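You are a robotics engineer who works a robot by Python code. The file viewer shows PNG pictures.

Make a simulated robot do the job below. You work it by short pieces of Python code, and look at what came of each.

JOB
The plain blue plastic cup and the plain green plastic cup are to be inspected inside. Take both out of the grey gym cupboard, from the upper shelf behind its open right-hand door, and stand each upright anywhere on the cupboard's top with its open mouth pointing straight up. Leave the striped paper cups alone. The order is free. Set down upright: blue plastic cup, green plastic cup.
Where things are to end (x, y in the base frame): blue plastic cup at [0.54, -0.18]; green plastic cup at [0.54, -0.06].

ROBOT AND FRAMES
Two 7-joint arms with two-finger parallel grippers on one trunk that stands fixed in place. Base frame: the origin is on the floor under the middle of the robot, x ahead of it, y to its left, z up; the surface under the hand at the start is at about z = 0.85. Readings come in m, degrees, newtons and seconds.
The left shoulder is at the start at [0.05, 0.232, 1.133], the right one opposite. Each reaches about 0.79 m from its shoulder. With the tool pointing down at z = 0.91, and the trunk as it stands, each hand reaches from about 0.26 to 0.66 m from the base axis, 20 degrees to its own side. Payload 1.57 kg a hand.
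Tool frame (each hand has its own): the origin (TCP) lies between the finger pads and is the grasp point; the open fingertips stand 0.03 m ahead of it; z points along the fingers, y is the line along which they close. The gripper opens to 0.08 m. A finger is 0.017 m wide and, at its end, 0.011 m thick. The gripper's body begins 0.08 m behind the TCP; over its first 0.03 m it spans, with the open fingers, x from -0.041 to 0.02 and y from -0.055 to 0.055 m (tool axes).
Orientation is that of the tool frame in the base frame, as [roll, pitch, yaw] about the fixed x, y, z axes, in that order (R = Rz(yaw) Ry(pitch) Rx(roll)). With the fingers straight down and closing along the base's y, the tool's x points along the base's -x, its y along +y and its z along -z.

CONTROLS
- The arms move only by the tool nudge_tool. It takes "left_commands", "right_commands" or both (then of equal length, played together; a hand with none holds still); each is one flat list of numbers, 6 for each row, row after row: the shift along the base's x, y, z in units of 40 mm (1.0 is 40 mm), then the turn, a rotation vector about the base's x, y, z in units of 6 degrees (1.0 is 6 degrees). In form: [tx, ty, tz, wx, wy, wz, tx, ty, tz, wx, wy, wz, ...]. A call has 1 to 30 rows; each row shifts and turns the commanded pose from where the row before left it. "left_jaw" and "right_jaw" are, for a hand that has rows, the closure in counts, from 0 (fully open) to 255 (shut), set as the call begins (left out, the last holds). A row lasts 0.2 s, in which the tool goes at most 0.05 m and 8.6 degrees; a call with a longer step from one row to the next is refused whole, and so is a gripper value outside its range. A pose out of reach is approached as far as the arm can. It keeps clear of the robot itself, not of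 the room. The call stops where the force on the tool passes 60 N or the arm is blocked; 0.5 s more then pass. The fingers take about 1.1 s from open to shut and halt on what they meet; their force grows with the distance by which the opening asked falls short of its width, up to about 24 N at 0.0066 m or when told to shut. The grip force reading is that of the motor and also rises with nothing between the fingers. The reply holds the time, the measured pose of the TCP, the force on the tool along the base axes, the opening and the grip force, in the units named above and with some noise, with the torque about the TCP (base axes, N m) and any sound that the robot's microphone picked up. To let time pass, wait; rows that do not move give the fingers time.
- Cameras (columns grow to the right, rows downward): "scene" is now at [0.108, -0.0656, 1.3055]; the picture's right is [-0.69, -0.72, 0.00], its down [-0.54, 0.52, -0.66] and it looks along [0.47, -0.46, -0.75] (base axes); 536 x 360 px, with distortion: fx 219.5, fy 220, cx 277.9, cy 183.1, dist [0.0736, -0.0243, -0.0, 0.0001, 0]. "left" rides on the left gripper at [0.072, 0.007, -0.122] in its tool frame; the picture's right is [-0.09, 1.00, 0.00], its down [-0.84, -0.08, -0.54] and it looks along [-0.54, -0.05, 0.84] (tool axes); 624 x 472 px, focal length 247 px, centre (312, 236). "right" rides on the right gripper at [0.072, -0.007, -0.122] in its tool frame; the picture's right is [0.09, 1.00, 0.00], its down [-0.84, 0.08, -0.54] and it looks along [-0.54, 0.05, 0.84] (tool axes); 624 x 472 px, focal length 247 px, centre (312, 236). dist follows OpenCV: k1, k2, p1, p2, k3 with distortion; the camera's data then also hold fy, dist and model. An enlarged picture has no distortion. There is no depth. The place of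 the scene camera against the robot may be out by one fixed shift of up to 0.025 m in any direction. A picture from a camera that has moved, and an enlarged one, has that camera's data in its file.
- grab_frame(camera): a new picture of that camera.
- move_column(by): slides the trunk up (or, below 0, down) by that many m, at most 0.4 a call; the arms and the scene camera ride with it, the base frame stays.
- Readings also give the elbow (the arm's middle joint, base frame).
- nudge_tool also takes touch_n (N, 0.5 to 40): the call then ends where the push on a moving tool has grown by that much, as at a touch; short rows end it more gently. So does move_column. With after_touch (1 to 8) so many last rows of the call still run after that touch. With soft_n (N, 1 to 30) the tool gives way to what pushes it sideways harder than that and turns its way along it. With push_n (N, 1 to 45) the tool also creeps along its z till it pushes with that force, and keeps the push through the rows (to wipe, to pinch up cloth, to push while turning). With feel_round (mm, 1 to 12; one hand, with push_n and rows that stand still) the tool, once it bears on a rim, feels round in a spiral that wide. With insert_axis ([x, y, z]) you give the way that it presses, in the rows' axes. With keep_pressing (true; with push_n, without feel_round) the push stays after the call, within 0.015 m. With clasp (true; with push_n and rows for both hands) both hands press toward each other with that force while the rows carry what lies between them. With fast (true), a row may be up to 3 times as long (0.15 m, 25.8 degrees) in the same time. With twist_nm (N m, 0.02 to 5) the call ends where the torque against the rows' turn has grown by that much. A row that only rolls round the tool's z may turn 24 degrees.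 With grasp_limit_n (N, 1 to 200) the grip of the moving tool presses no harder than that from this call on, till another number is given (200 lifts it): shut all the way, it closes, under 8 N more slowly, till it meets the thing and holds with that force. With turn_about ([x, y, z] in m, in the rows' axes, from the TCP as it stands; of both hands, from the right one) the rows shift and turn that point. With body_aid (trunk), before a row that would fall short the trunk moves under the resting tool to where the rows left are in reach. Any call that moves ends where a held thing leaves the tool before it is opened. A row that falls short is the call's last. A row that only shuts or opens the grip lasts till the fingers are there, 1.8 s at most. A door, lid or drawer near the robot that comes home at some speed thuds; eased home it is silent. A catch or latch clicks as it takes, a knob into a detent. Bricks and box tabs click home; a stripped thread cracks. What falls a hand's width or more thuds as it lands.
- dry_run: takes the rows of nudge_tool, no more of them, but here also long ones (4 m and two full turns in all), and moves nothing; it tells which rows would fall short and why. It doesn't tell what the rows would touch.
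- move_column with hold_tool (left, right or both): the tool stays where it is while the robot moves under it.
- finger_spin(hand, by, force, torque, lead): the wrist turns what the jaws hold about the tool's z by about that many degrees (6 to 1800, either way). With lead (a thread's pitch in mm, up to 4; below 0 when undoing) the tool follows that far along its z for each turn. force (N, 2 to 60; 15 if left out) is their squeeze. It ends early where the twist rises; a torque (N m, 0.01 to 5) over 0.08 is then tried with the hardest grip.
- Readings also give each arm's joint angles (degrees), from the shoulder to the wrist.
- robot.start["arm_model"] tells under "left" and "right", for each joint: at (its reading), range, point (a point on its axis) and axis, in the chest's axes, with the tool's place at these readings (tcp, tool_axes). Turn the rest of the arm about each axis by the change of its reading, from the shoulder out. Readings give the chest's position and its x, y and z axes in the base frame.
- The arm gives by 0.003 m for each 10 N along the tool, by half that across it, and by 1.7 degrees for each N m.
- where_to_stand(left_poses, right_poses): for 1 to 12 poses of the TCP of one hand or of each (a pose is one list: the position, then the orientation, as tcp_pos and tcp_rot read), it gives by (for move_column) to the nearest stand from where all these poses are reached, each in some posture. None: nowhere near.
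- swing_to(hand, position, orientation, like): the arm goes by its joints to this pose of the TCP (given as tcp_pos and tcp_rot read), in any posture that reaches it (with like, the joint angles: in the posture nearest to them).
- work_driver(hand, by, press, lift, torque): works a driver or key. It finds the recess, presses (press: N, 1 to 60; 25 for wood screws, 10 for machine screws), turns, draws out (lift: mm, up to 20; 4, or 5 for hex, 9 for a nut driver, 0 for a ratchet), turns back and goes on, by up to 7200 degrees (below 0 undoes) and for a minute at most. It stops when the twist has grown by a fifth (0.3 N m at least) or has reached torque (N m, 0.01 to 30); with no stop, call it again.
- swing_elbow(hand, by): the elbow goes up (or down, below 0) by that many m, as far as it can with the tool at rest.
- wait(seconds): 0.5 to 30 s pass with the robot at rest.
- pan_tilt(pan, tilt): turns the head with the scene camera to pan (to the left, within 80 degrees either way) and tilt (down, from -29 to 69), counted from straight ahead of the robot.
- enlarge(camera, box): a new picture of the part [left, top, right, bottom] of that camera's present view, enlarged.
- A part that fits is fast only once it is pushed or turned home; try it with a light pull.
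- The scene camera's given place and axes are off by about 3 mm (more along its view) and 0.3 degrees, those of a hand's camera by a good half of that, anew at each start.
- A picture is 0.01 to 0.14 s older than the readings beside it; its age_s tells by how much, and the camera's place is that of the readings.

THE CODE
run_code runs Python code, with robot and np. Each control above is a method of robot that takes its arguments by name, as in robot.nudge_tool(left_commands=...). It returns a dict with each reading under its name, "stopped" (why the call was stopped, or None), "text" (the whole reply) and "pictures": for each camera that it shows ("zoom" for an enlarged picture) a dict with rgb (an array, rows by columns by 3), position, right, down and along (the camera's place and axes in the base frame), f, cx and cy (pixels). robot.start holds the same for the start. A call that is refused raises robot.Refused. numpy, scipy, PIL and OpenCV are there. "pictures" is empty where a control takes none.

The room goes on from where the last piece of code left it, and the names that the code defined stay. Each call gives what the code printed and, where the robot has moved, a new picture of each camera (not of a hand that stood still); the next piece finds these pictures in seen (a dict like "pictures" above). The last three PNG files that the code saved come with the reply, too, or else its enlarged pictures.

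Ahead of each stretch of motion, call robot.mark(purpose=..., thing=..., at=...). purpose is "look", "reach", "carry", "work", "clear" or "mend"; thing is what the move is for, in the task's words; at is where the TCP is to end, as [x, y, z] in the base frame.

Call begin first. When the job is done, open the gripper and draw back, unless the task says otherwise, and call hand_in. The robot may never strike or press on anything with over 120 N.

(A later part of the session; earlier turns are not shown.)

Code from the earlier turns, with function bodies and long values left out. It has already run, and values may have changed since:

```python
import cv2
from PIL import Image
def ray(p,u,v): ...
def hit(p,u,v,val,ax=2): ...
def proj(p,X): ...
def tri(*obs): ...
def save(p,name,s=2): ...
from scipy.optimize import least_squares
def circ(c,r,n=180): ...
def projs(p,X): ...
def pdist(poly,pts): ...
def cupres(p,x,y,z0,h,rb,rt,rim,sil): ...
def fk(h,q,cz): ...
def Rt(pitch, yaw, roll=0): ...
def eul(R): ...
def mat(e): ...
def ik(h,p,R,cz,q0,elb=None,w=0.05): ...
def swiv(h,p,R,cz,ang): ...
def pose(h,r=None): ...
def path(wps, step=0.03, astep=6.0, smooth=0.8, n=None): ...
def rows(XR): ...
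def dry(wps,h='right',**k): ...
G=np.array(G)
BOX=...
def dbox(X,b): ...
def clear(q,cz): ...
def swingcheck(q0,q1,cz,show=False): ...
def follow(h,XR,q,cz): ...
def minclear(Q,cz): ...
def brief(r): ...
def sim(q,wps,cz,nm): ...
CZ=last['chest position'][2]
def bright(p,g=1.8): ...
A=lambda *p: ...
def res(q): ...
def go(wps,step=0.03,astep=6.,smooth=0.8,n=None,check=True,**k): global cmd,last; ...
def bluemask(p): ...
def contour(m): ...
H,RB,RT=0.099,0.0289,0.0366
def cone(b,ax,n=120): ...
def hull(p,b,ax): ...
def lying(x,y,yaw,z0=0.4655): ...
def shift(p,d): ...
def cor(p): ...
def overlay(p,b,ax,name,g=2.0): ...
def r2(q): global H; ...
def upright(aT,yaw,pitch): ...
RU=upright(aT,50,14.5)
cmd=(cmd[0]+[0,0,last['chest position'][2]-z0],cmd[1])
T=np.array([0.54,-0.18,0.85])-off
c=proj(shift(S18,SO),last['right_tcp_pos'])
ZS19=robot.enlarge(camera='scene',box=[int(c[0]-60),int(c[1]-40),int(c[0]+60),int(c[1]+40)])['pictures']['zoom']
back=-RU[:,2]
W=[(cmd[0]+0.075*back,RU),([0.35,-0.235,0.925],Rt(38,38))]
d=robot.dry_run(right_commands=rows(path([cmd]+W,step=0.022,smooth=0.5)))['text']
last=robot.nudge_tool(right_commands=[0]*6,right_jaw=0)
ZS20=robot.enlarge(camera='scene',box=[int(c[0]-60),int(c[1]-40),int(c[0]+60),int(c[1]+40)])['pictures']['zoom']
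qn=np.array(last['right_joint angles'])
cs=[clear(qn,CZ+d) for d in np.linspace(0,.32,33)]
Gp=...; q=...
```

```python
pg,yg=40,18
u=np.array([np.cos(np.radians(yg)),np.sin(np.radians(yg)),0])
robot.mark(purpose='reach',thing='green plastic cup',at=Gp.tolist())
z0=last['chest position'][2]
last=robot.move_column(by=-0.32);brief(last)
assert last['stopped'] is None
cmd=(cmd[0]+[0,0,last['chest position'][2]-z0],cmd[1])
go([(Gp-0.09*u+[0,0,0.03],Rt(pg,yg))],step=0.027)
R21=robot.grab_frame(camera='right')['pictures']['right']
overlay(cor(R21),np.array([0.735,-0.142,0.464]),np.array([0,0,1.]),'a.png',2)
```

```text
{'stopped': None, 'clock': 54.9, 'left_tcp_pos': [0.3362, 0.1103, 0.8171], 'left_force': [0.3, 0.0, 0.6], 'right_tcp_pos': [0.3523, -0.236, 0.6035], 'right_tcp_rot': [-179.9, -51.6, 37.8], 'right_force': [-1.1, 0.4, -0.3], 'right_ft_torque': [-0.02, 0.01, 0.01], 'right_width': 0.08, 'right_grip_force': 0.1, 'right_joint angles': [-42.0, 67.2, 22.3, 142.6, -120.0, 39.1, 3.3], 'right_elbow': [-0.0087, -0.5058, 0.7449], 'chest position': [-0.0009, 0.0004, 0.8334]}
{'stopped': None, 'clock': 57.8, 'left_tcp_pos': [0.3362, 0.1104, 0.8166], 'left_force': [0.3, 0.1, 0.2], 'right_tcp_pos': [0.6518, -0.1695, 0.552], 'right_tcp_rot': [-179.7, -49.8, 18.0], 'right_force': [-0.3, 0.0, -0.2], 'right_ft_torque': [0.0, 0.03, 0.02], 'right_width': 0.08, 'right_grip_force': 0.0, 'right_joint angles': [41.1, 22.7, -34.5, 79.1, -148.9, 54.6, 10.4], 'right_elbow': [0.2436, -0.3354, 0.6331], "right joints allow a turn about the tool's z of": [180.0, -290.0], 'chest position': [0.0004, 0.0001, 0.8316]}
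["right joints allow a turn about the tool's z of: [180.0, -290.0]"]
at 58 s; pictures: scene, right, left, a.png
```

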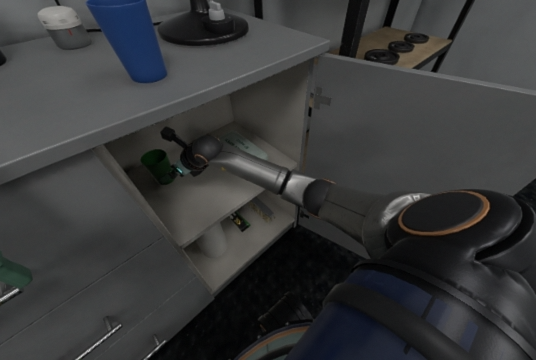

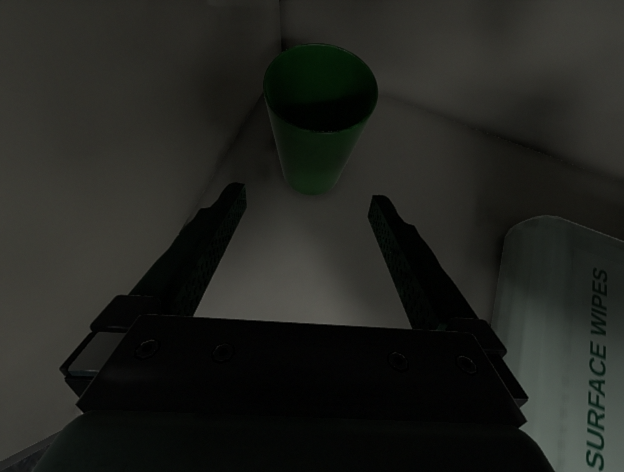

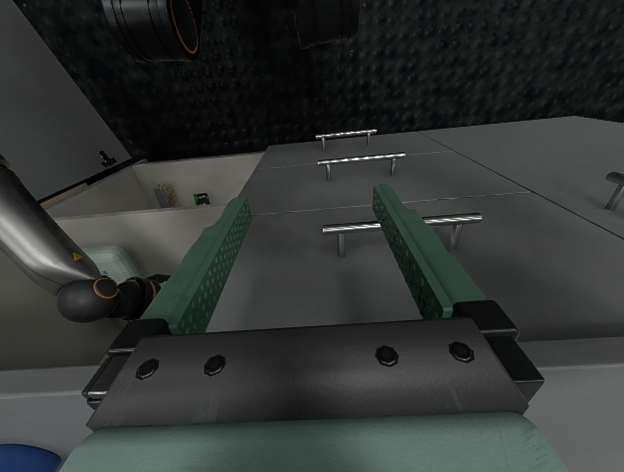

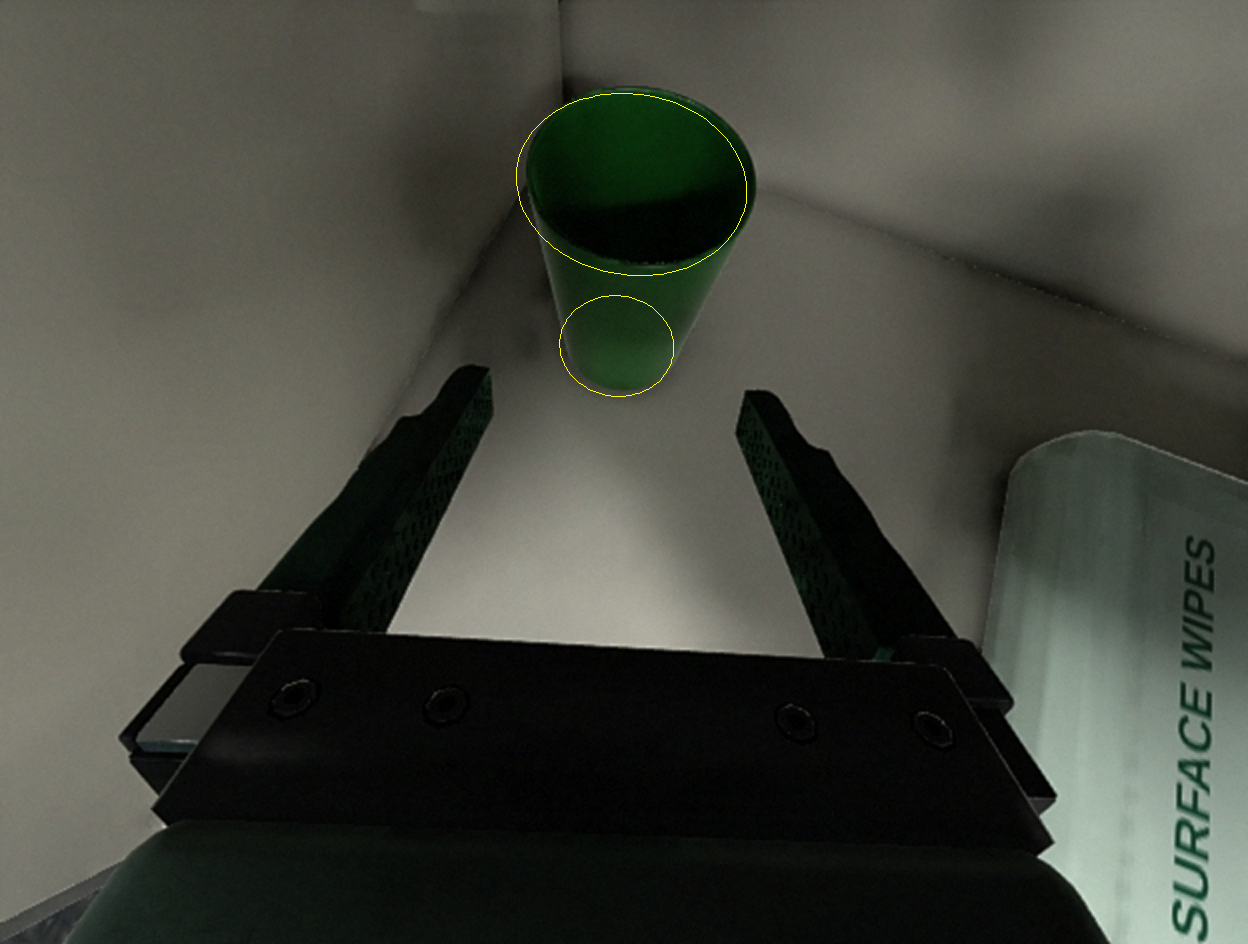

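```python
Gp=np.array([0.7405,-0.1428,0.522])
robot.mark(purpose='reach',thing='green plastic cup',at=Gp.tolist())
go([(Gp-0.045*u+[0,0,0.012],Rt(pg,yg)),(Gp,Rt(pg,yg))],step=0.017)
R22=robot.grab_frame(camera='right')['pictures']['right']
t,R=pose('right')
overlay(cor(R22),np.array([t[0],t[1],0.464]),np.array([0,0,1.]),'a.png',2.5)
```

```text
{'stopped': None, 'clock': 59.5, 'left_tcp_pos': [0.336, 0.1096, 0.8176], 'left_force': [-0.7, 0.3, 0.4], 'right_tcp_pos': [0.743, -0.1428, 0.5216], 'right_tcp_rot': [-179.6, -49.8, 17.8], 'right_force': [-0.6, -0.2, -0.3], 'right_ft_torque': [0.01, 0.02, -0.03], 'right_width': 0.08, 'right_grip_force': 0.0, 'right_joint angles': [59.8, 5.4, -36.8, 31.2, -139.4, 35.6, -8.5], 'right_elbow': [0.3111, -0.2459, 0.6959], "right joints allow a turn about the tool's z of": [190.0, -170.0], 'chest position': [0.0004, 0.0001, 0.8316]}
["right joints allow a turn about the tool's z of: [190.0, -170.0]"]
at 59 s; pictures: scene, right, a.png
```

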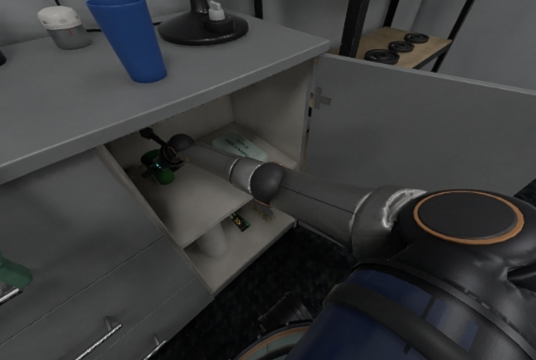

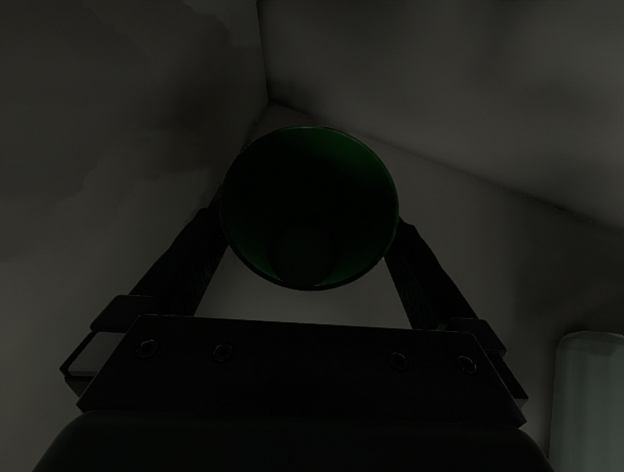

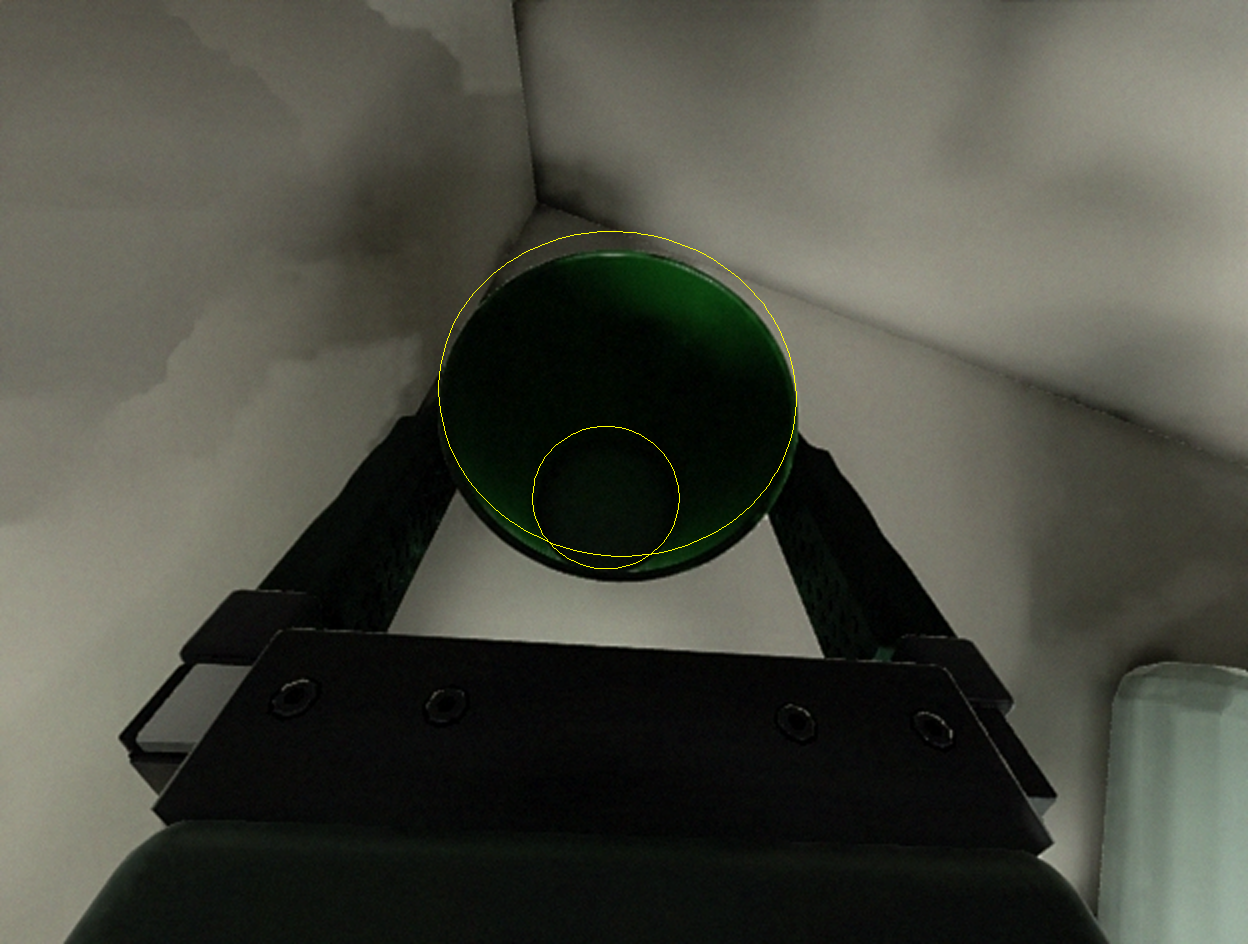

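```python
last=robot.nudge_tool(right_commands=[0]*12,right_jaw=64);brief(last)
R23=robot.grab_frame(camera='right')['pictures']['right'];zg=last['right_tcp_pos'][2]
save(bright(R23,2.5),'a.png',1.5)
CZ=last['chest position'][2]
def blueclear(q,cz):
    t,R,_,_=fk('right',q,cz)
    F=np.array([(x,y,z) for x in(-.009,.009) for y in(-.055,.055) for z in np.linspace(.03,-.08,12)]);X=np.vstack([G,F])@R.T+t
    return np.hypot(np.maximum(0,np.hypot(X[:,0]-.541,X[:,1]+.18)-.037),np.maximum(0,X[:,2]-.949)).min()
Wg=[(Gp-0.008*u+[0,0,0.018],Rt(pg,yg)),([0.5,-0.185,0.548],Rt(pg,33)),([0.345,-0.185,0.57],Rt(pg,48))]
q=sim(np.array(last['right_joint angles']),Wg,CZ,'out')
print(min(clear(q,CZ+d)['slab'] for d in np.linspace(0,.37,38)))
for yp in (22,28,34):
    q2=sim(q,[([0.43,-0.10,0.94],Rt(pg,38)),([0.535,-0.062,0.936],Rt(pg,yp)),([0.544,-0.058,0.908],Rt(pg,yp))],CZ+.37,'put');print(yp,blueclear(q2,CZ+.37))
print(robot.dry_run(right_commands=rows(path([cmd]+Wg,step=0.02,smooth=0.5)))['text'])
```

```text
{'stopped': None, 'clock': 60.2, 'left_tcp_pos': [0.336, 0.1096, 0.8175], 'left_force': [0.9, 0.0, -0.1], 'right_tcp_pos': [0.7432, -0.1426, 0.5211], 'right_tcp_rot': [-179.6, -49.8, 17.8], 'right_force': [-0.6, 0.4, 0.0], 'right_mean force': [0.02, -0.11, -0.06], 'right_ft_torque': [0.04, 0.01, -0.01], 'right_width': 0.0682, 'right_grip_force': 19.7, 'right_joint angles': [59.9, 5.3, -36.8, 30.9, -139.3, 35.5, -8.6], 'right_elbow': [0.3122, -0.2493, 0.6986], "right joints allow a turn about the tool's z of": [190.0, -170.0], 'chest position': [0.0004, 0.0001, 0.8316]}
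["right joints allow a turn about the tool's z of: [190.0, -170.0]"]
out [ -12.   77.  -17.  140. -128.   32.    8.] min q5,q7 -145.0 -9.0 max q4 140.0 dq 18.0 [ 0.0532 -0.5172  0.7551] {'slab': 0.074, 'left': 0.02, 'rwall': 0.186, 'shelf': 0.031, 'wipes': 0.09, 'rack': 0.227, 'fan': 0.122, 'blue': 0.107, 'door': 0.043}
0.02957893308113896
put [  37.   25.  -53.  102. -164.   62.   37.] min q5,q7 -164.0 8.0 max q4 140.0 dq 12.0 [ 0.2237 -0.3406  0.989 ] {'slab': 0.032, 'left': 0.062, 'rwall': 0.278, 'shelf': 0.418, 'wipes': 0.438, 'rack': 0.254, 'fan': 0.137, 'blue': 0.014, 'door': 0.18}
22 0.0200847587908757
put [  29.   20.  -41.  101. -160.   62.   19.] min q5,q7 -160.0 8.0 max q4 140.0 dq 12.0 [ 0.2008 -0.3203  0.9637] {'slab': 0.032, 'left': 0.062, 'rwall': 0.291, 'shelf': 0.418, 'wipes': 0.44, 'rack': 0.256, 'fan': 0.131, 'blue': 0.009, 'door': 0.18}
28 0.014313845553676985
put [  31.   22.  -41.  100. -152.   59.   11.] min q5,q7 -152.0 8.0 max q4 140.0 dq 12.0 [ 0.2043 -0.3318  0.9706] {'slab': 0.032, 'left': 0.062, 'rwall': 0.286, 'shelf': 0.418, 'wipes': 0.442, 'rack': 0.256, 'fan': 0.122, 'blue': 0.0, 'door': 0.18}
34 0.006465878720880558
every row is in reach
at 60 s; pictures: scene, right, a.png
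```

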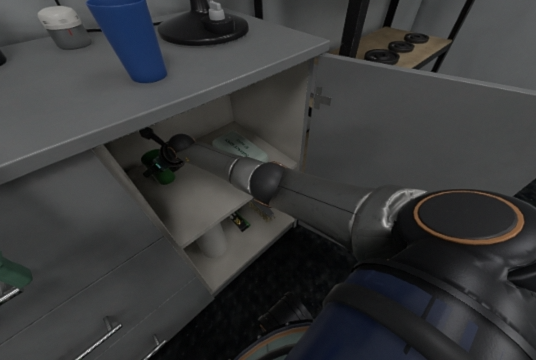

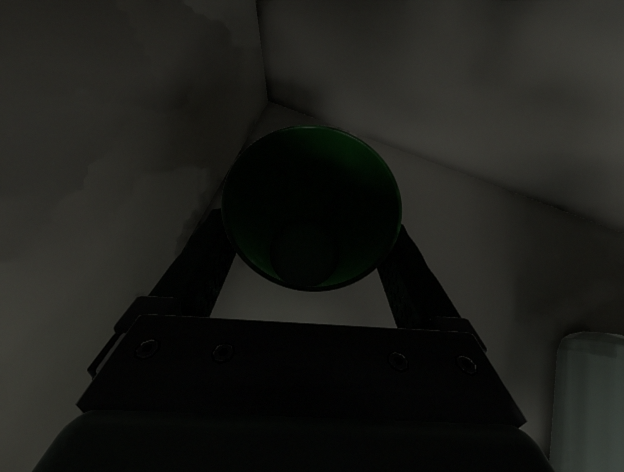

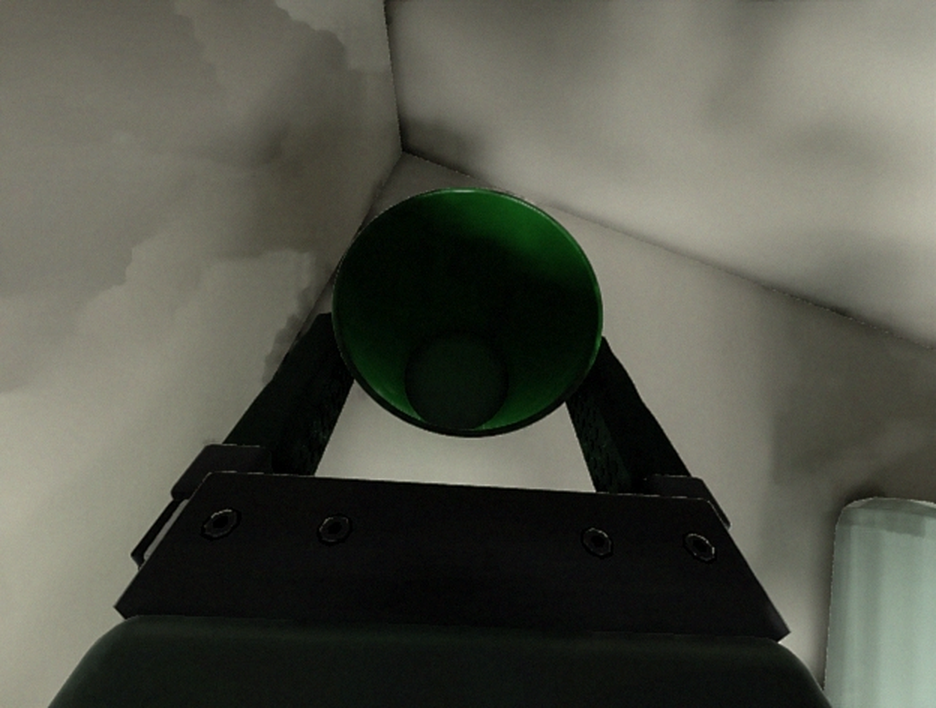

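```python
for mid,ym,end,ye in (([0.5,-0.19,0.548],25,[0.345,-0.21,0.62],45),([0.5,-0.19,0.548],40,[0.345,-0.19,0.62],58),([0.5,-0.21,0.56],35,[0.345,-0.23,0.65],50),([0.48,-0.2,0.548],25,[0.35,-0.25,0.62],40),([0.48,-0.17,0.548],45,[0.345,-0.17,0.61],65)):
    Wg=[(Gp-0.008*u+[0,0,0.018],Rt(pg,yg)),(mid,Rt(pg,ym)),(end,Rt(pg,ye))]
    q=sim(np.array(last['right_joint angles']),Wg,CZ,'out')
    q2=sim(q,[([0.43,-0.10,0.94],Rt(pg,30)),([0.535,-0.062,0.936],Rt(pg,20)),([0.544,-0.058,0.908],Rt(pg,20))],CZ+.935-end[2],'  put')
    print(robot.dry_run(right_commands=rows(path([cmd]+Wg,step=0.02,smooth=0.5)))['text'])
```

```text
out [ -31.   69.   17.  144. -112.   45.   -1.] min q5,q7 -147.0 -9.0 max q4 144.0 dq 21.0 [ 0.0146 -0.509   0.7356] {'slab': 0.072, 'left': 0.02, 'rwall': 0.195, 'shelf': 0.031, 'wipes': 0.093, 'rack': 0.237, 'fan': 0.123, 'blue': 0.107, 'door': 0.043}
  put [  36.   19.  -44.  107. -164.   74.   31.] min q5,q7 -164.0 -1.0 max q4 144.0 dq 21.0 [ 0.2289 -0.3167  0.9276] {'slab': 0.032, 'left': 0.062, 'rwall': 0.263, 'shelf': 0.418, 'wipes': 0.432, 'rack': 0.26, 'fan': 0.139, 'blue': 0.014, 'door': 0.144}
every row is in reach
out [ -0.  90. -20. 139. -92.  27. -16.] min q5,q7 -144.0 -16.0 max q4 139.0 dq 17.0 [ 0.0688 -0.5266  0.8262] {'slab': 0.066, 'left': 0.02, 'rwall': 0.172, 'shelf': 0.031, 'wipes': 0.082, 'rack': 0.212, 'fan': 0.122, 'blue': 0.107, 'door': 0.03}
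  put [  37.   20.  -45.  107. -163.   74.   33.] min q5,q7 -163.0 -16.0 max q4 140.0 dq 19.0 [ 0.2314 -0.3206  0.9312] {'slab': 0.032, 'left': 0.062, 'rwall': 0.254, 'shelf': 0.418, 'wipes': 0.437, 'rack': 0.231, 'fan': 0.139, 'blue': 0.014, 'door': 0.146}
every row is in reach
out [-29.  64.  28. 141. -95.  57. -16.] min q5,q7 -144.0 -16.0 max q4 141.0 dq 24.0 [ 0.0065 -0.5004  0.7166] {'slab': 0.05, 'left': 0.02, 'rwall': 0.17, 'shelf': 0.031, 'wipes': 0.081, 'rack': 0.209, 'fan': 0.119, 'blue': 0.104, 'door': 0.035}
  put [  38.   17.  -41.  109. -163.   79.   29.] min q5,q7 -163.0 -16.0 max q4 143.0 dq 17.0 [ 0.2373 -0.306   0.9008] {'slab': 0.032, 'left': 0.062, 'rwall': 0.248, 'shelf': 0.418, 'wipes': 0.427, 'rack': 0.231, 'fan': 0.139, 'blue': 0.014, 'door': 0.124}
every row is in reach
out [ -38.   61.   28.  142. -108.   50.   -8.] min q5,q7 -147.0 -9.0 max q4 142.0 dq 21.0 [-0.0183 -0.495   0.7161] {'slab': 0.075, 'left': 0.02, 'rwall': 0.194, 'shelf': 0.031, 'wipes': 0.09, 'rack': 0.236, 'fan': 0.123, 'blue': 0.107, 'door': 0.049}
  put [  36.   19.  -44.  107. -164.   74.   31.] min q5,q7 -164.0 -8.0 max q4 143.0 dq 16.0 [ 0.2289 -0.3167  0.9276] {'slab': 0.032, 'left': 0.062, 'rwall': 0.253, 'shelf': 0.418, 'wipes': 0.422, 'rack': 0.241, 'fan': 0.139, 'blue': 0.014, 'door': 0.144}
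every row is in reach
out [  4.  76. -20. 135. -92.  42. -25.] min q5,q7 -144.0 -25.0 max q4 135.0 dq 17.0 [ 0.0739 -0.5164  0.7559] {'slab': 0.072, 'left': 0.02, 'rwall': 0.179, 'shelf': 0.031, 'wipes': 0.093, 'rack': 0.217, 'fan': 0.122, 'blue': 0.107, 'door': 0.038}
  put [  37.   21.  -46.  106. -164.   72.   33.] min q5,q7 -164.0 -25.0 max q4 138.0 dq 14.0 [ 0.2288 -0.3231  0.9401] {'slab': 0.032, 'left': 0.062, 'rwall': 0.263, 'shelf': 0.418, 'wipes': 0.437, 'rack': 0.229, 'fan': 0.139, 'blue': 0.014, 'door': 0.15}
every row is in reach
at 60 s; pictures: scene
```

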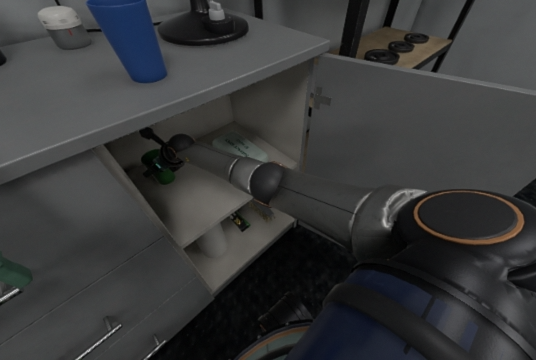

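```python
robot.mark(purpose='carry',thing='green plastic cup',at=[0.544,-0.058,0.908])
go([(Gp-0.008*u+[0,0,0.016],Rt(pg,yg)),([0.52,-0.2,0.542],Rt(pg,24))],step=0.02,smooth=0.5)
R24=robot.grab_frame(camera='right')['pictures']['right']
save(bright(R24,2.2),'a.png',1.5)
for end,ye in (([0.35,-0.25,0.56],35),([0.35,-0.25,0.60],40),([0.345,-0.21,0.56],45)):
    q=sim(np.array(last['right_joint angles']),[(end,Rt(pg,ye))],CZ,'out')
    q2=sim(q,[([0.43,-0.10,0.94],Rt(pg,30)),([0.535,-0.062,0.936],Rt(pg,22)),([0.544,-0.058,0.908],Rt(pg,22))],CZ+.935-end[2],'  put')
```

```text
{'stopped': None, 'clock': 63.1, 'left_tcp_pos': [0.336, 0.1096, 0.8175], 'left_force': [-1.1, 0.0, -0.4], 'right_tcp_pos': [0.521, -0.2001, 0.543], 'right_tcp_rot': [-179.7, -49.7, 23.8], 'right_force': [-0.8, 0.6, 0.6], 'right_ft_torque': [-0.04, -0.03, 0.02], 'right_width': 0.0682, 'right_grip_force': 19.7, 'right_joint angles': [19.1, 41.6, -29.1, 111.2, -144.7, 55.3, 15.0], 'right_elbow': [0.1415, -0.421, 0.6243], "right joints allow a turn about the tool's z of": [120.0, -250.0], 'chest position': [0.0004, 0.0001, 0.8321]}
["right joints allow a turn about the tool's z of: [120.0, -250.0]"]
out [ -44.   68.   16.  138. -130.   33.    8.] min q5,q7 -145.0 8.0 max q4 138.0 dq 19.0 [-0.0103 -0.507   0.7426] {'slab': 0.094, 'left': 0.075, 'rwall': 0.197, 'shelf': 0.051, 'wipes': 0.093, 'rack': 0.233, 'fan': 0.159, 'blue': 0.14, 'door': 0.056}
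  put [  38.   26.  -55.  101. -164.   61.   39.] min q5,q7 -164.0 8.0 max q4 139.0 dq 18.0 [ 0.2262 -0.3445  0.9982] {'slab': 0.032, 'left': 0.062, 'rwall': 0.259, 'shelf': 0.418, 'wipes': 0.422, 'rack': 0.249, 'fan': 0.137, 'blue': 0.014, 'door': 0.187}
out [ -42.   64.   26.  140. -111.   43.   -8.] min q5,q7 -145.0 -8.0 max q4 140.0 dq 21.0 [-0.0184 -0.5     0.7284] {'slab': 0.08, 'left': 0.075, 'rwall': 0.197, 'shelf': 0.051, 'wipes': 0.093, 'rack': 0.229, 'fan': 0.159, 'blue': 0.138, 'door': 0.046}
  put [  33.   19.  -43.  105. -164.   70.   28.] min q5,q7 -164.0 -8.0 max q4 142.0 dq 16.0 [ 0.2171 -0.316   0.9382] {'slab': 0.032, 'left': 0.062, 'rwall': 0.253, 'shelf': 0.418, 'wipes': 0.422, 'rack': 0.241, 'fan': 0.137, 'blue': 0.014, 'door': 0.158}
out [ -21.   86.  -14.  138. -138.   21.   22.] min q5,q7 -145.0 11.0 max q4 138.0 dq 13.0 [ 0.0589 -0.5255  0.8009] {'slab': 0.094, 'left': 0.075, 'rwall': 0.197, 'shelf': 0.051, 'wipes': 0.093, 'rack': 0.233, 'fan': 0.159, 'blue': 0.14, 'door': 0.033}
  put [  38.   26.  -55.  101. -164.   61.   39.] min q5,q7 -164.0 17.0 max q4 138.0 dq 15.0 [ 0.2262 -0.3445  0.9982] {'slab': 0.032, 'left': 0.062, 'rwall': 0.277, 'shelf': 0.418, 'wipes': 0.432, 'rack': 0.248, 'fan': 0.137, 'blue': 0.014, 'door': 0.184}
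at 63 s; pictures: scene, right, a.png
```

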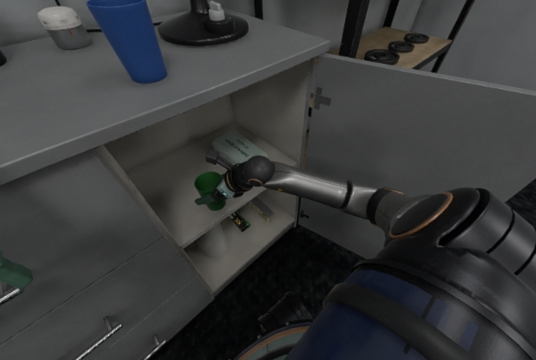

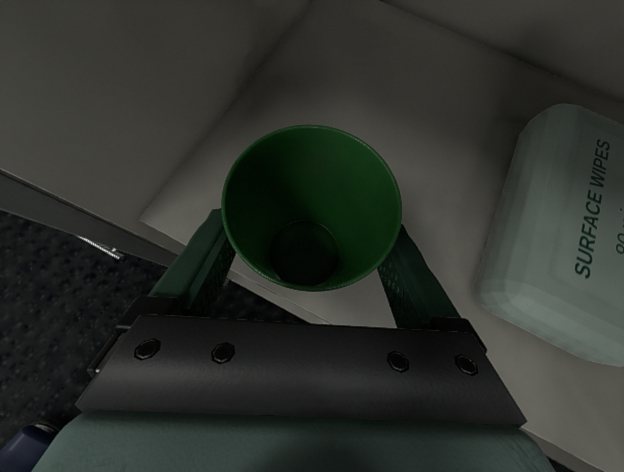

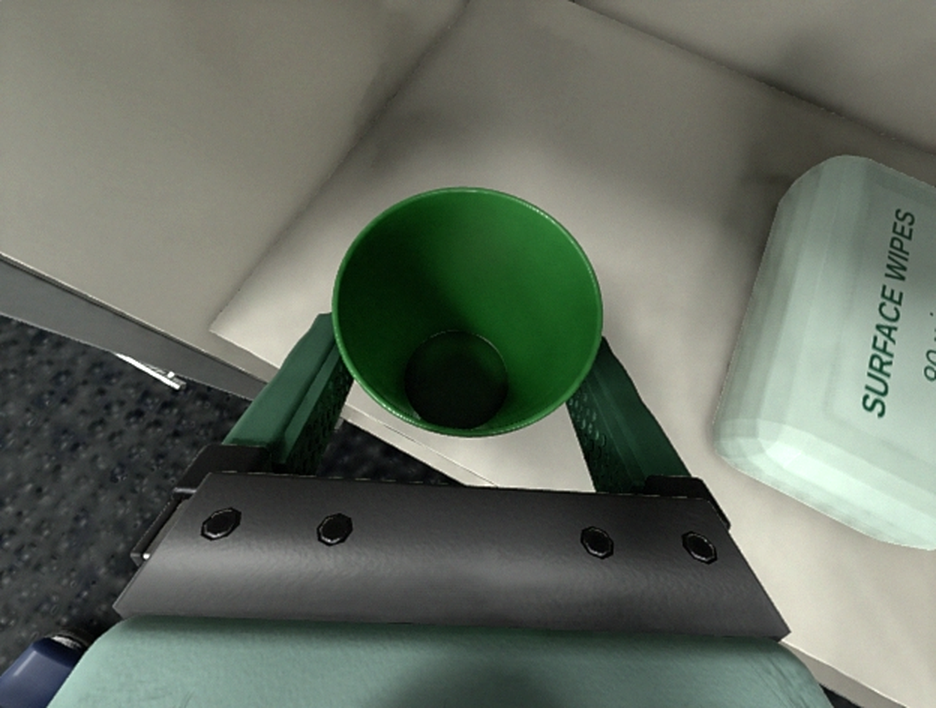

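```python
go([([0.352,-0.26,0.61],Rt(pg,38))],step=0.022)
qn=np.array(last['right_joint angles'])
cs=[clear(qn,CZ+d) for d in np.linspace(0,.33,34)];m={k:round(float(min(c[k] for c in cs)),3) for k in cs[0]};print(m)
assert last['stopped'] is None and last['right_width']>0.066 and min(m.values())>0.02
z0=last['chest position'][2]
last=robot.move_column(by=0.325);brief(last)
cmd=(cmd[0]+[0,0,last['chest position'][2]-z0],cmd[1]);cz=last['chest position'][2]
for yp in (18,22):
    up=np.array([np.cos(np.radians(yp)),np.sin(np.radians(yp)),0]);Tg=np.array([0.54,-0.06,0.85+zg-0.464])+0.005*up
    Wp=[([0.43,-0.10,0.937],Rt(pg,30)),(Tg-0.012*up+[0,0,0.028],Rt(pg,yp)),(Tg+[0,0,0.009],Rt(pg,yp))]
    XR=path([cmd]+Wp,step=0.022,smooth=0.6);Q=follow('right',XR,last['right_joint angles'],cz)
    print(yp,Tg,Q[-1].round(),np.abs(np.diff(Q,axis=0)).max(),np.array([blueclear(q,cz) for q in Q]).round(3),robot.dry_run(right_commands=rows(XR)+[0,0,-0.4,0,0,0])['text'])
```

```text
{'stopped': None, 'clock': 65.4, 'left_tcp_pos': [0.336, 0.1096, 0.8176], 'left_force': [-0.2, 0.4, 0.3], 'right_tcp_pos': [0.3522, -0.2596, 0.6096], 'right_tcp_rot': [-179.7, -49.7, 37.6], 'right_force': [-0.4, -0.3, 0.0], 'right_ft_torque': [0.0, 0.0, 0.04], 'right_width': 0.0682, 'right_grip_force': 20.3, 'right_joint angles': [-48.5, 67.0, 32.9, 140.3, -109.5, 41.0, -4.6], 'right_elbow': [-0.0168, -0.5057, 0.7513], "right joints allow a turn about the tool's z of": [200.0, -170.0], 'chest position': [0.0004, 0.0001, 0.8321]}
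["right joints allow a turn about the tool's z of: [200.0, -170.0]"]
{'slab': 0.026, 'left': 0.168, 'rwall': 0.208, 'shelf': 0.141, 'wipes': 0.164, 'rack': 0.237, 'fan': 0.163, 'blue': 0.117, 'door': 0.07}
{'stopped': None, 'clock': 70.1, 'left_tcp_pos': [0.3359, 0.11, 1.1395], 'left_force': [-0.1, 0.4, 0.8], 'right_tcp_pos': [0.3533, -0.2611, 0.9339], 'right_tcp_rot': [-179.6, -49.6, 37.7], 'right_force': [-0.4, -0.4, -0.3], 'right_ft_torque': [-0.02, -0.02, 0.03], 'right_width': 0.0682, 'right_grip_force': 19.9, 'right_joint angles': [-48.9, 67.2, 32.9, 140.1, -109.7, 40.5, -4.5], 'right_elbow': [-0.0153, -0.51, 1.0787], 'chest position': [0.0001, -0.0008, 1.1586]}
18 [ 0.5448 -0.0585  0.9071] [  40.   22.  -50.  106. -164.   73.   39.] 17.304308850041703 [0.133 0.115 0.098 0.082 0.067 0.054 0.044 0.038 0.035 0.032 0.026 0.023 0.021 0.021 0.022 0.023] every row is in reach
22 [ 0.5446 -0.0581  0.9071] [  33.   17.  -40.  106. -164.   73.   25.] 17.304323269199266 [0.133 0.115 0.098 0.082 0.067 0.054 0.044 0.038 0.035 0.032 0.027 0.023 0.021 0.02  0.02  0.02 ] every row is in reach
at 70 s; pictures: scene, right, left
```

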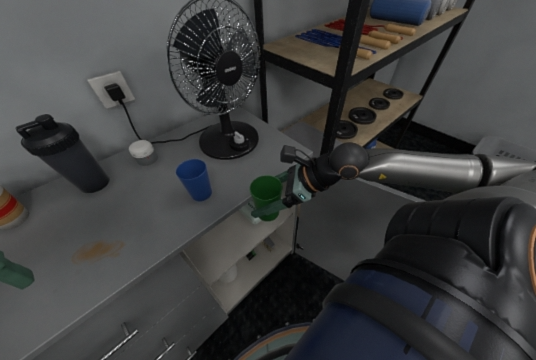

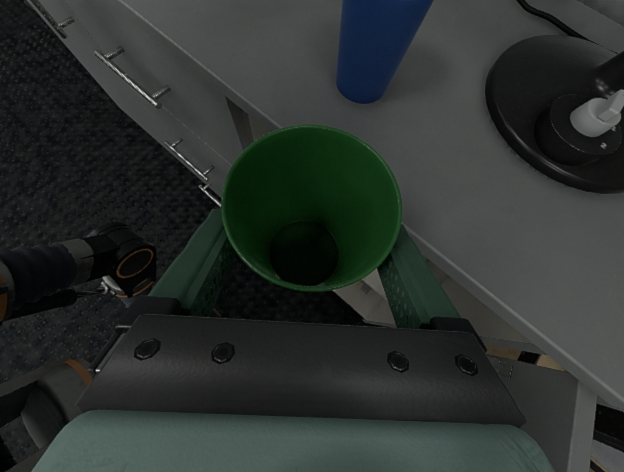

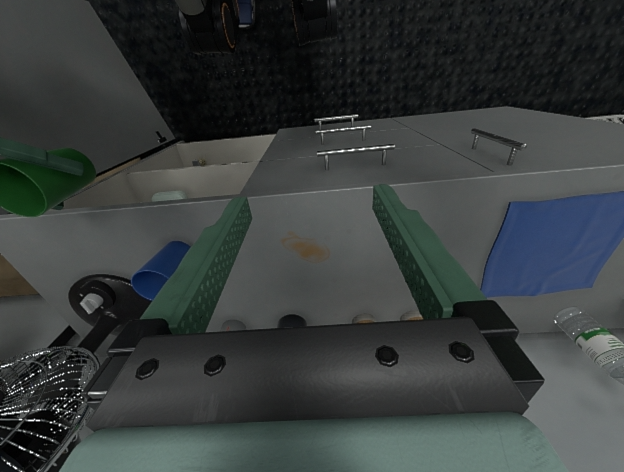

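```python
yp=21;up=np.array([np.cos(np.radians(yp)),np.sin(np.radians(yp)),0]);Tg=np.array([0.54,-0.06,0.85+zg-0.464])+0.004*up
Wp=[([0.43,-0.09,0.937],Rt(pg,29)),(Tg-0.012*up+[0,0.002,0.028],Rt(pg,yp)),(Tg+[0,0,0.009],Rt(pg,yp))]
go(Wp,step=0.021,smooth=0.6)
assert last['stopped'] is None and last['right_width']>0.066
go([(Tg+[0,0,-0.009],Rt(pg,yp))],step=0.0025,touch_n=2.5)
ZS25=robot.enlarge(camera='scene',box=[95,145,245,245])['pictures']['zoom']
save(bright(ZS25,1.5),'b.png',2)
```

```text
{'stopped': None, 'clock': 73.9, 'left_tcp_pos': [0.3348, 0.1093, 1.1404], 'left_force': [0.0, -0.5, 0.0], 'right_tcp_pos': [0.5441, -0.0589, 0.9141], 'right_tcp_rot': [-179.8, -49.5, 21.0], 'right_force': [0.5, -0.5, 0.1], 'right_ft_torque': [0.01, -0.06, -0.01], 'right_width': 0.0682, 'right_grip_force': 19.9, 'right_joint angles': [35.5, 19.5, -43.3, 106.5, -163.0, 73.1, 29.7], 'right_elbow': [0.2242, -0.3164, 0.9375], "right joints allow a turn about the tool's z of": [140.0, -300.0], 'chest position': [-0.0001, 0.001, 1.1592]}
["right joints allow a turn about the tool's z of: [140.0, -300.0]"]
{'stopped': "stopped in row 3 (right hand): the force on the tool changed by as much as was asked; the commanded pose now lies on the row's line, as far along as the tool got", 'clock': 75.0, 'left_tcp_pos': [0.3347, 0.1093, 1.1403], 'left_force': [-0.2, 0.7, 1.0], 'right_tcp_pos': [0.5439, -0.0601, 0.9127], 'right_tcp_rot': [-179.8, -49.6, 20.9], 'right_force': [0.0, 1.3, 1.0], 'right_ft_torque': [0.0, 0.01, 0.0], 'right_width': 0.0682, 'right_grip_force': 20.2, 'right_joint angles': [35.4, 19.6, -43.3, 106.3, -163.0, 72.8, 29.6], 'right_elbow': [0.2252, -0.3191, 0.9354], "right joints allow a turn about the tool's z of": [140.0, -300.0], 'chest position': [-0.0002, 0.001, 1.1591]}
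["right joints allow a turn about the tool's z of: [140.0, -300.0]", "stopped in row 3 (right hand): the force on the tool changed by as much as was asked; the commanded pose now lies on the row's line, as far along as the tool got"]
at 75 s; pictures: scene, right, b.png
```

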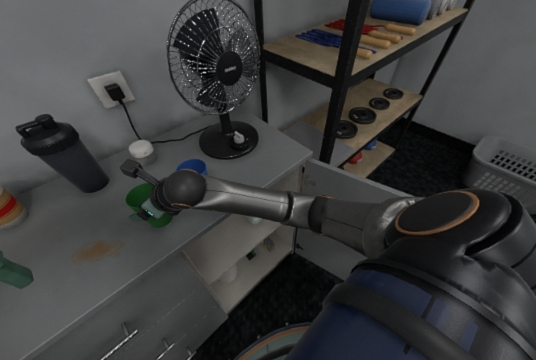

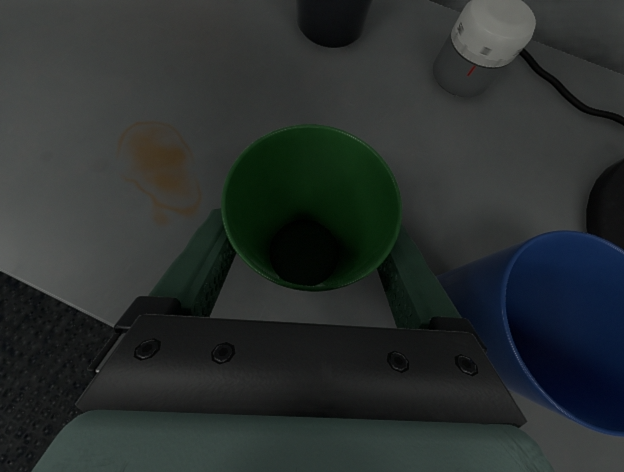

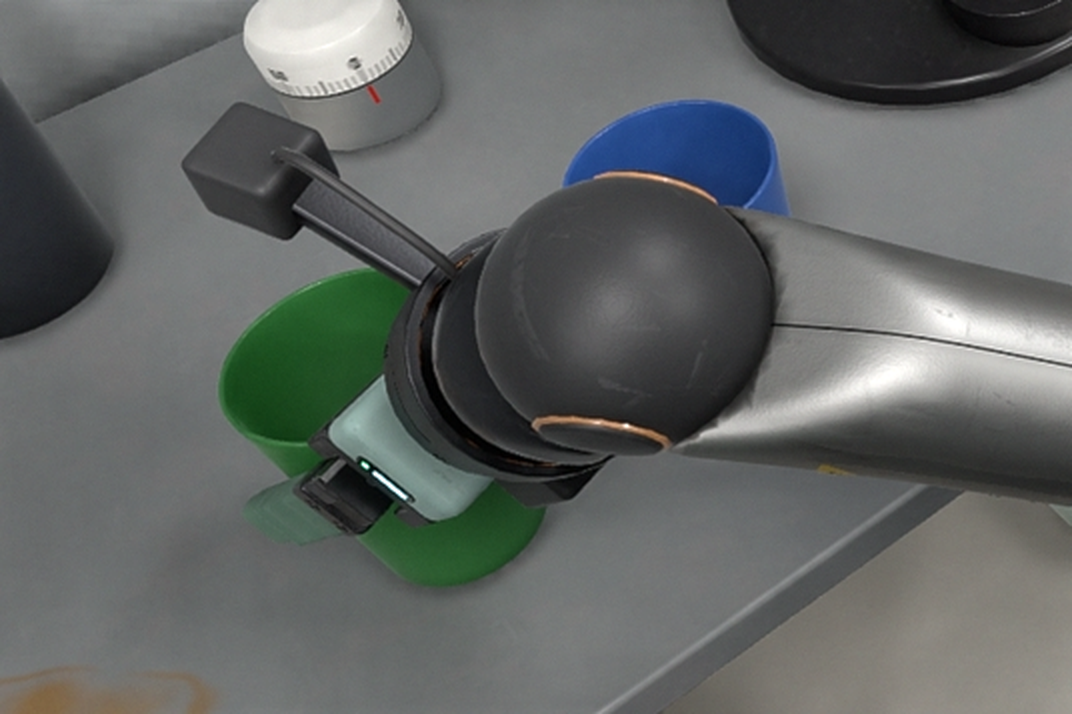

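```python
last=robot.wait(seconds=0.8);brief(last)
```

```text
{'stopped': None, 'clock': 75.8, 'left_tcp_pos': [0.3348, 0.1092, 1.1404], 'left_force': [0.3, -0.1, -0.1], 'right_tcp_pos': [0.5439, -0.0599, 0.9127], 'right_tcp_rot': [-179.9, -49.5, 20.9], 'right_force': [0.4, -0.3, 0.5], 'right_mean force': [0.34, -0.47, 0.46], 'right_ft_torque': [0.0, 0.0, 0.02], 'right_width': 0.0682, 'right_grip_force': 20.0, 'right_joint angles': [35.4, 19.6, -43.3, 106.3, -163.0, 72.8, 29.6], 'right_elbow': [0.2252, -0.3191, 0.9354], 'chest position': [-0.0001, 0.001, 1.1592]}
at 76 s; pictures: scene
```

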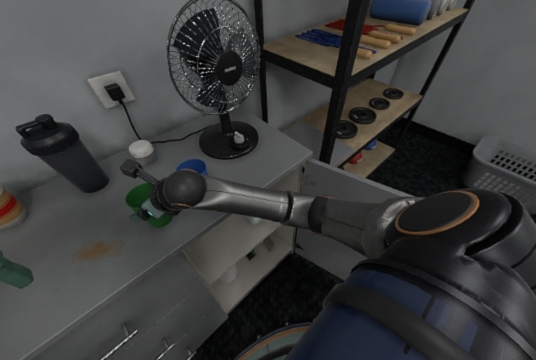

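```python
R26=robot.grab_frame(camera='right')['pictures']['right']
ZL26=robot.enlarge(camera='left',box=[100,190,320,356])['pictures']['zoom']
save(bright(R26,2),'a.png',2);save(bright(ZL26,1.5),'b.png',2)
```

```text
at 76 s; pictures: a.png, b.png
```

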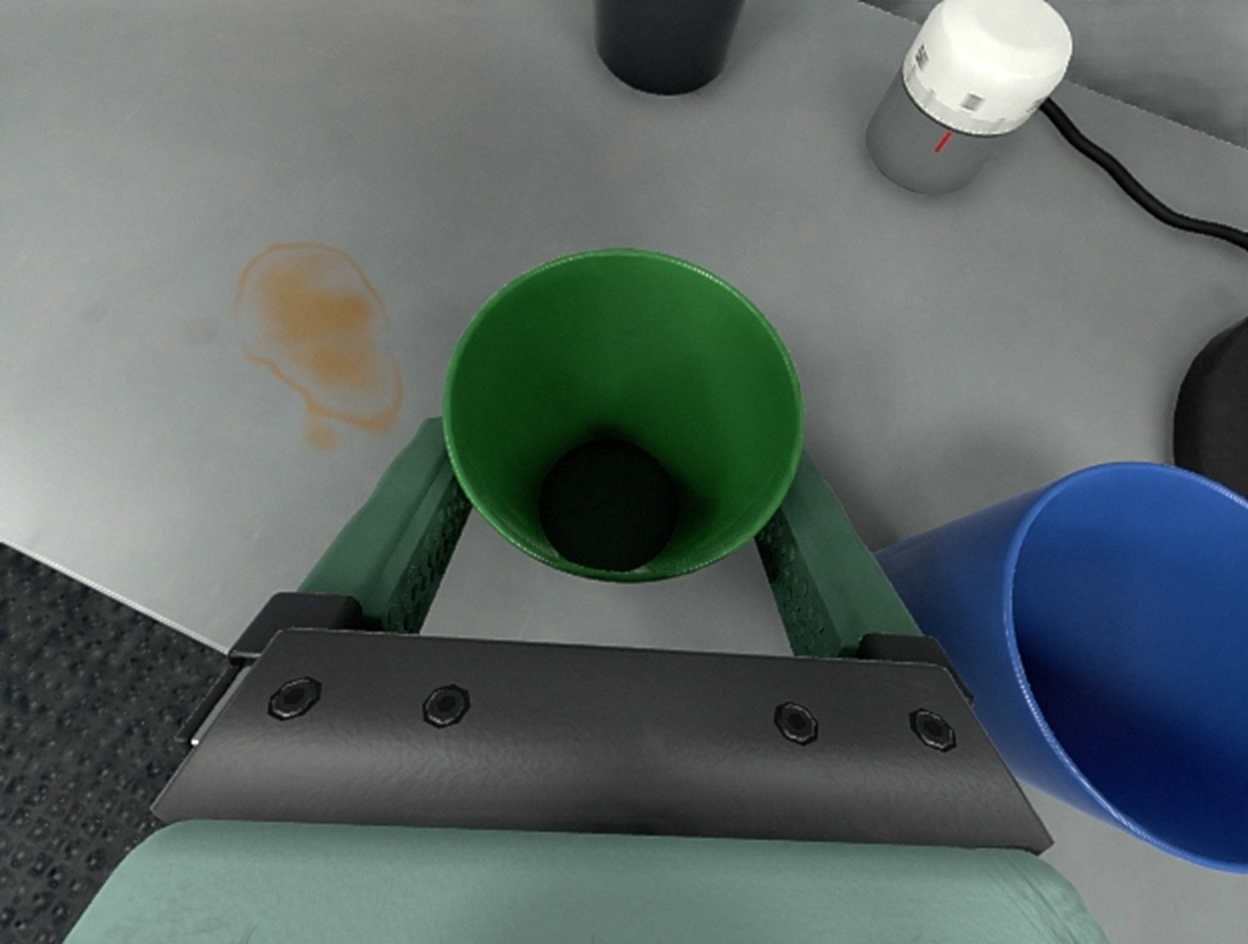

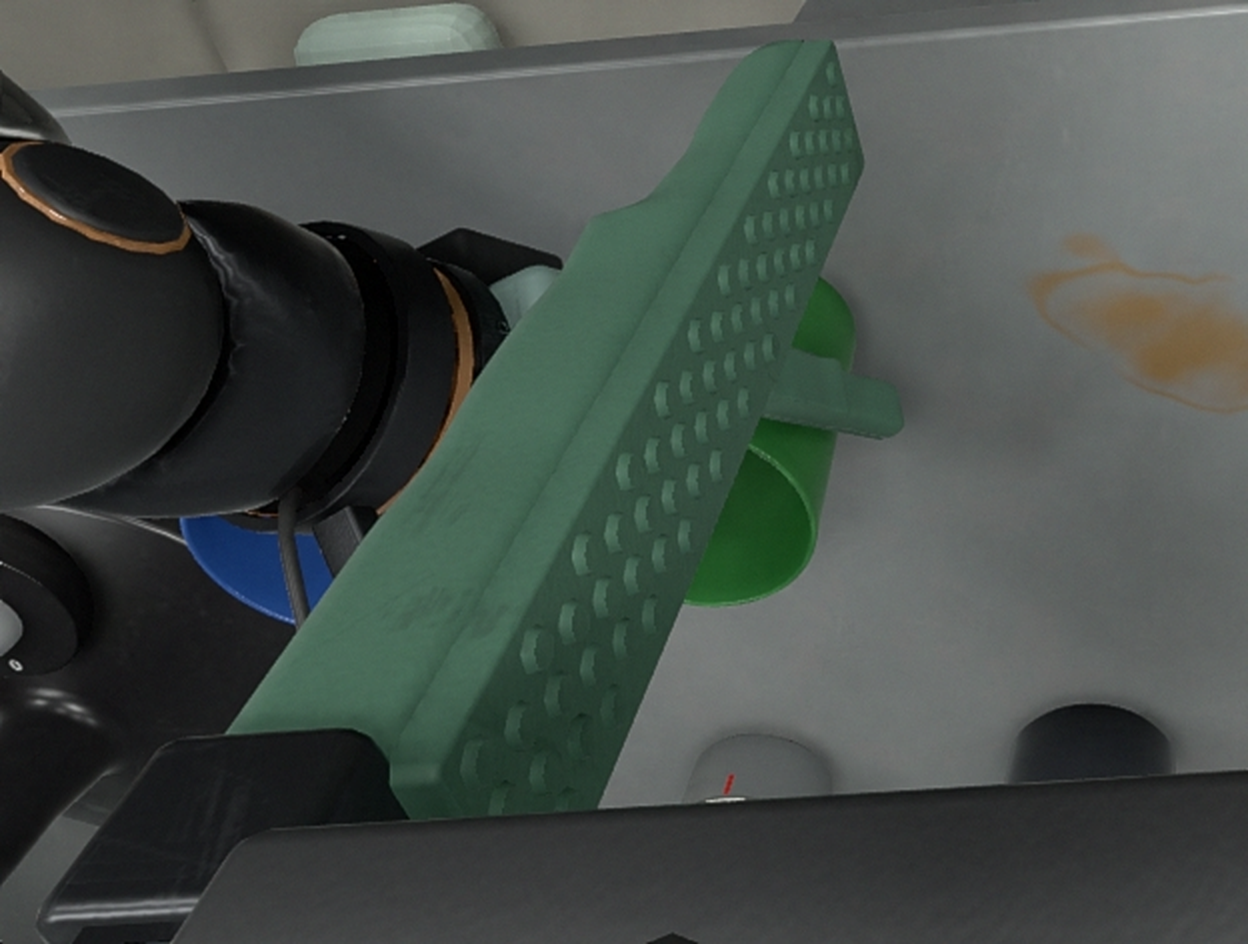

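```python
p=cor(R26)
for nm,pts,x0 in (('green',A((443,410),(480,308),(550,261),(620,248),(720,276),(785,350),(805,425),(760,530),(690,572),(625,583),(540,561),(475,505))/2,[.54,-.06,.95]),('blue',A((1002,600),(1012,540),(1045,492),(1090,467),(1135,462),(1190,472),(1245,498),(1010,660),(1040,730),(1100,805),(1180,857),(1240,872))/2,[.54,-.18,.95])):
    s=least_squares(lambda q:pdist(projs(p,circ(q,RT)),pts),x0,diff_step=1e-4,x_scale=.01);print(nm,s.x,s.fun.std())
```

```text
green [ 0.5417 -0.0614  0.951 ] 0.4607262208975101
blue [ 0.5428 -0.1786  0.9506] 0.26758816852938144
at 76 s; pictures: none, as the robot has not moved
```

```python
Rg=Rt(pg,yp)
W=[(cmd[0]-0.13*Rg[:,2],Rg)]
XR=path([cmd]+W,step=0.02);Q=follow('right',XR,last['right_joint angles'],cz);print(Q[-1].round(),np.array([blueclear(q,cz) for q in Q]).round(3))
d=robot.dry_run(right_commands=rows(XR))['text'];print(d);assert d.startswith('every')
robot.mark(purpose='clear',thing='green plastic cup',at=W[0][0].tolist())
last=robot.nudge_tool(right_commands=[0]*6,right_jaw=0);brief(last)
assert last['right_width']>0.078
go(W,step=0.02)
R27=robot.grab_frame(camera='right')['pictures']['right'];p=cor(R27)
im=cv2.resize(bright(R27,1.6).astype(np.uint8),None,fx=2,fy=2,interpolation=cv2.INTER_CUBIC)
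for y in (-.06,-.18):
    for C in cone(np.array([.54,y,.852]),np.array([0,0,1.])): cv2.polylines(im,[(projs(p,C)*2).round().astype(np.int32)],True,(255,255,0),1)
Image.fromarray(im).save('a.png')
```

```text
[  35.   27.  -37.  134. -157.   94.   35.] [0.019 0.019 0.019 0.019 0.019 0.02  0.025 0.037]
every row is in reach
{'stopped': None, 'clock': 76.4, 'left_tcp_pos': [0.3348, 0.1092, 1.1404], 'left_force': [0.2, -0.4, 0.1], 'right_tcp_pos': [0.5439, -0.0598, 0.9127], 'right_tcp_rot': [-179.9, -49.5, 20.9], 'right_force': [-0.6, 0.3, 0.4], 'right_mean force': [-0.42, -0.04, 0.3], 'right_ft_torque': [0.01, -0.01, 0.0], 'right_width': 0.0799, 'right_grip_force': 0.0, 'right_joint angles': [35.4, 19.6, -43.3, 106.3, -163.0, 72.8, 29.6], 'right_elbow': [0.2252, -0.3191, 0.9354], "right joints allow a turn about the tool's z of": [140.0, -300.0], 'chest position': [-0.0001, 0.001, 1.1592]}
["right joints allow a turn about the tool's z of: [140.0, -300.0]"]
{'stopped': None, 'clock': 78.3, 'left_tcp_pos': [0.3349, 0.1093, 1.1404], 'left_force': [0.2, 0.0, 0.5], 'right_tcp_pos': [0.4502, -0.0963, 0.9942], 'right_tcp_rot': [-179.8, -49.8, 20.7], 'right_force': [0.3, 0.2, 0.3], 'right_ft_torque': [0.02, 0.04, 0.01], 'right_width': 0.0799, 'right_grip_force': 0.1, 'right_joint angles': [34.7, 26.9, -37.2, 133.8, -156.3, 94.2, 35.1], 'right_elbow': [0.2141, -0.3539, 0.9496], "right joints allow a turn about the tool's z of": [150.0, -290.0], 'chest position': [0.0, 0.001, 1.1592]}
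["right joints allow a turn about the tool's z of: [150.0, -290.0]"]
at 78 s; pictures: scene, right, a.png
```

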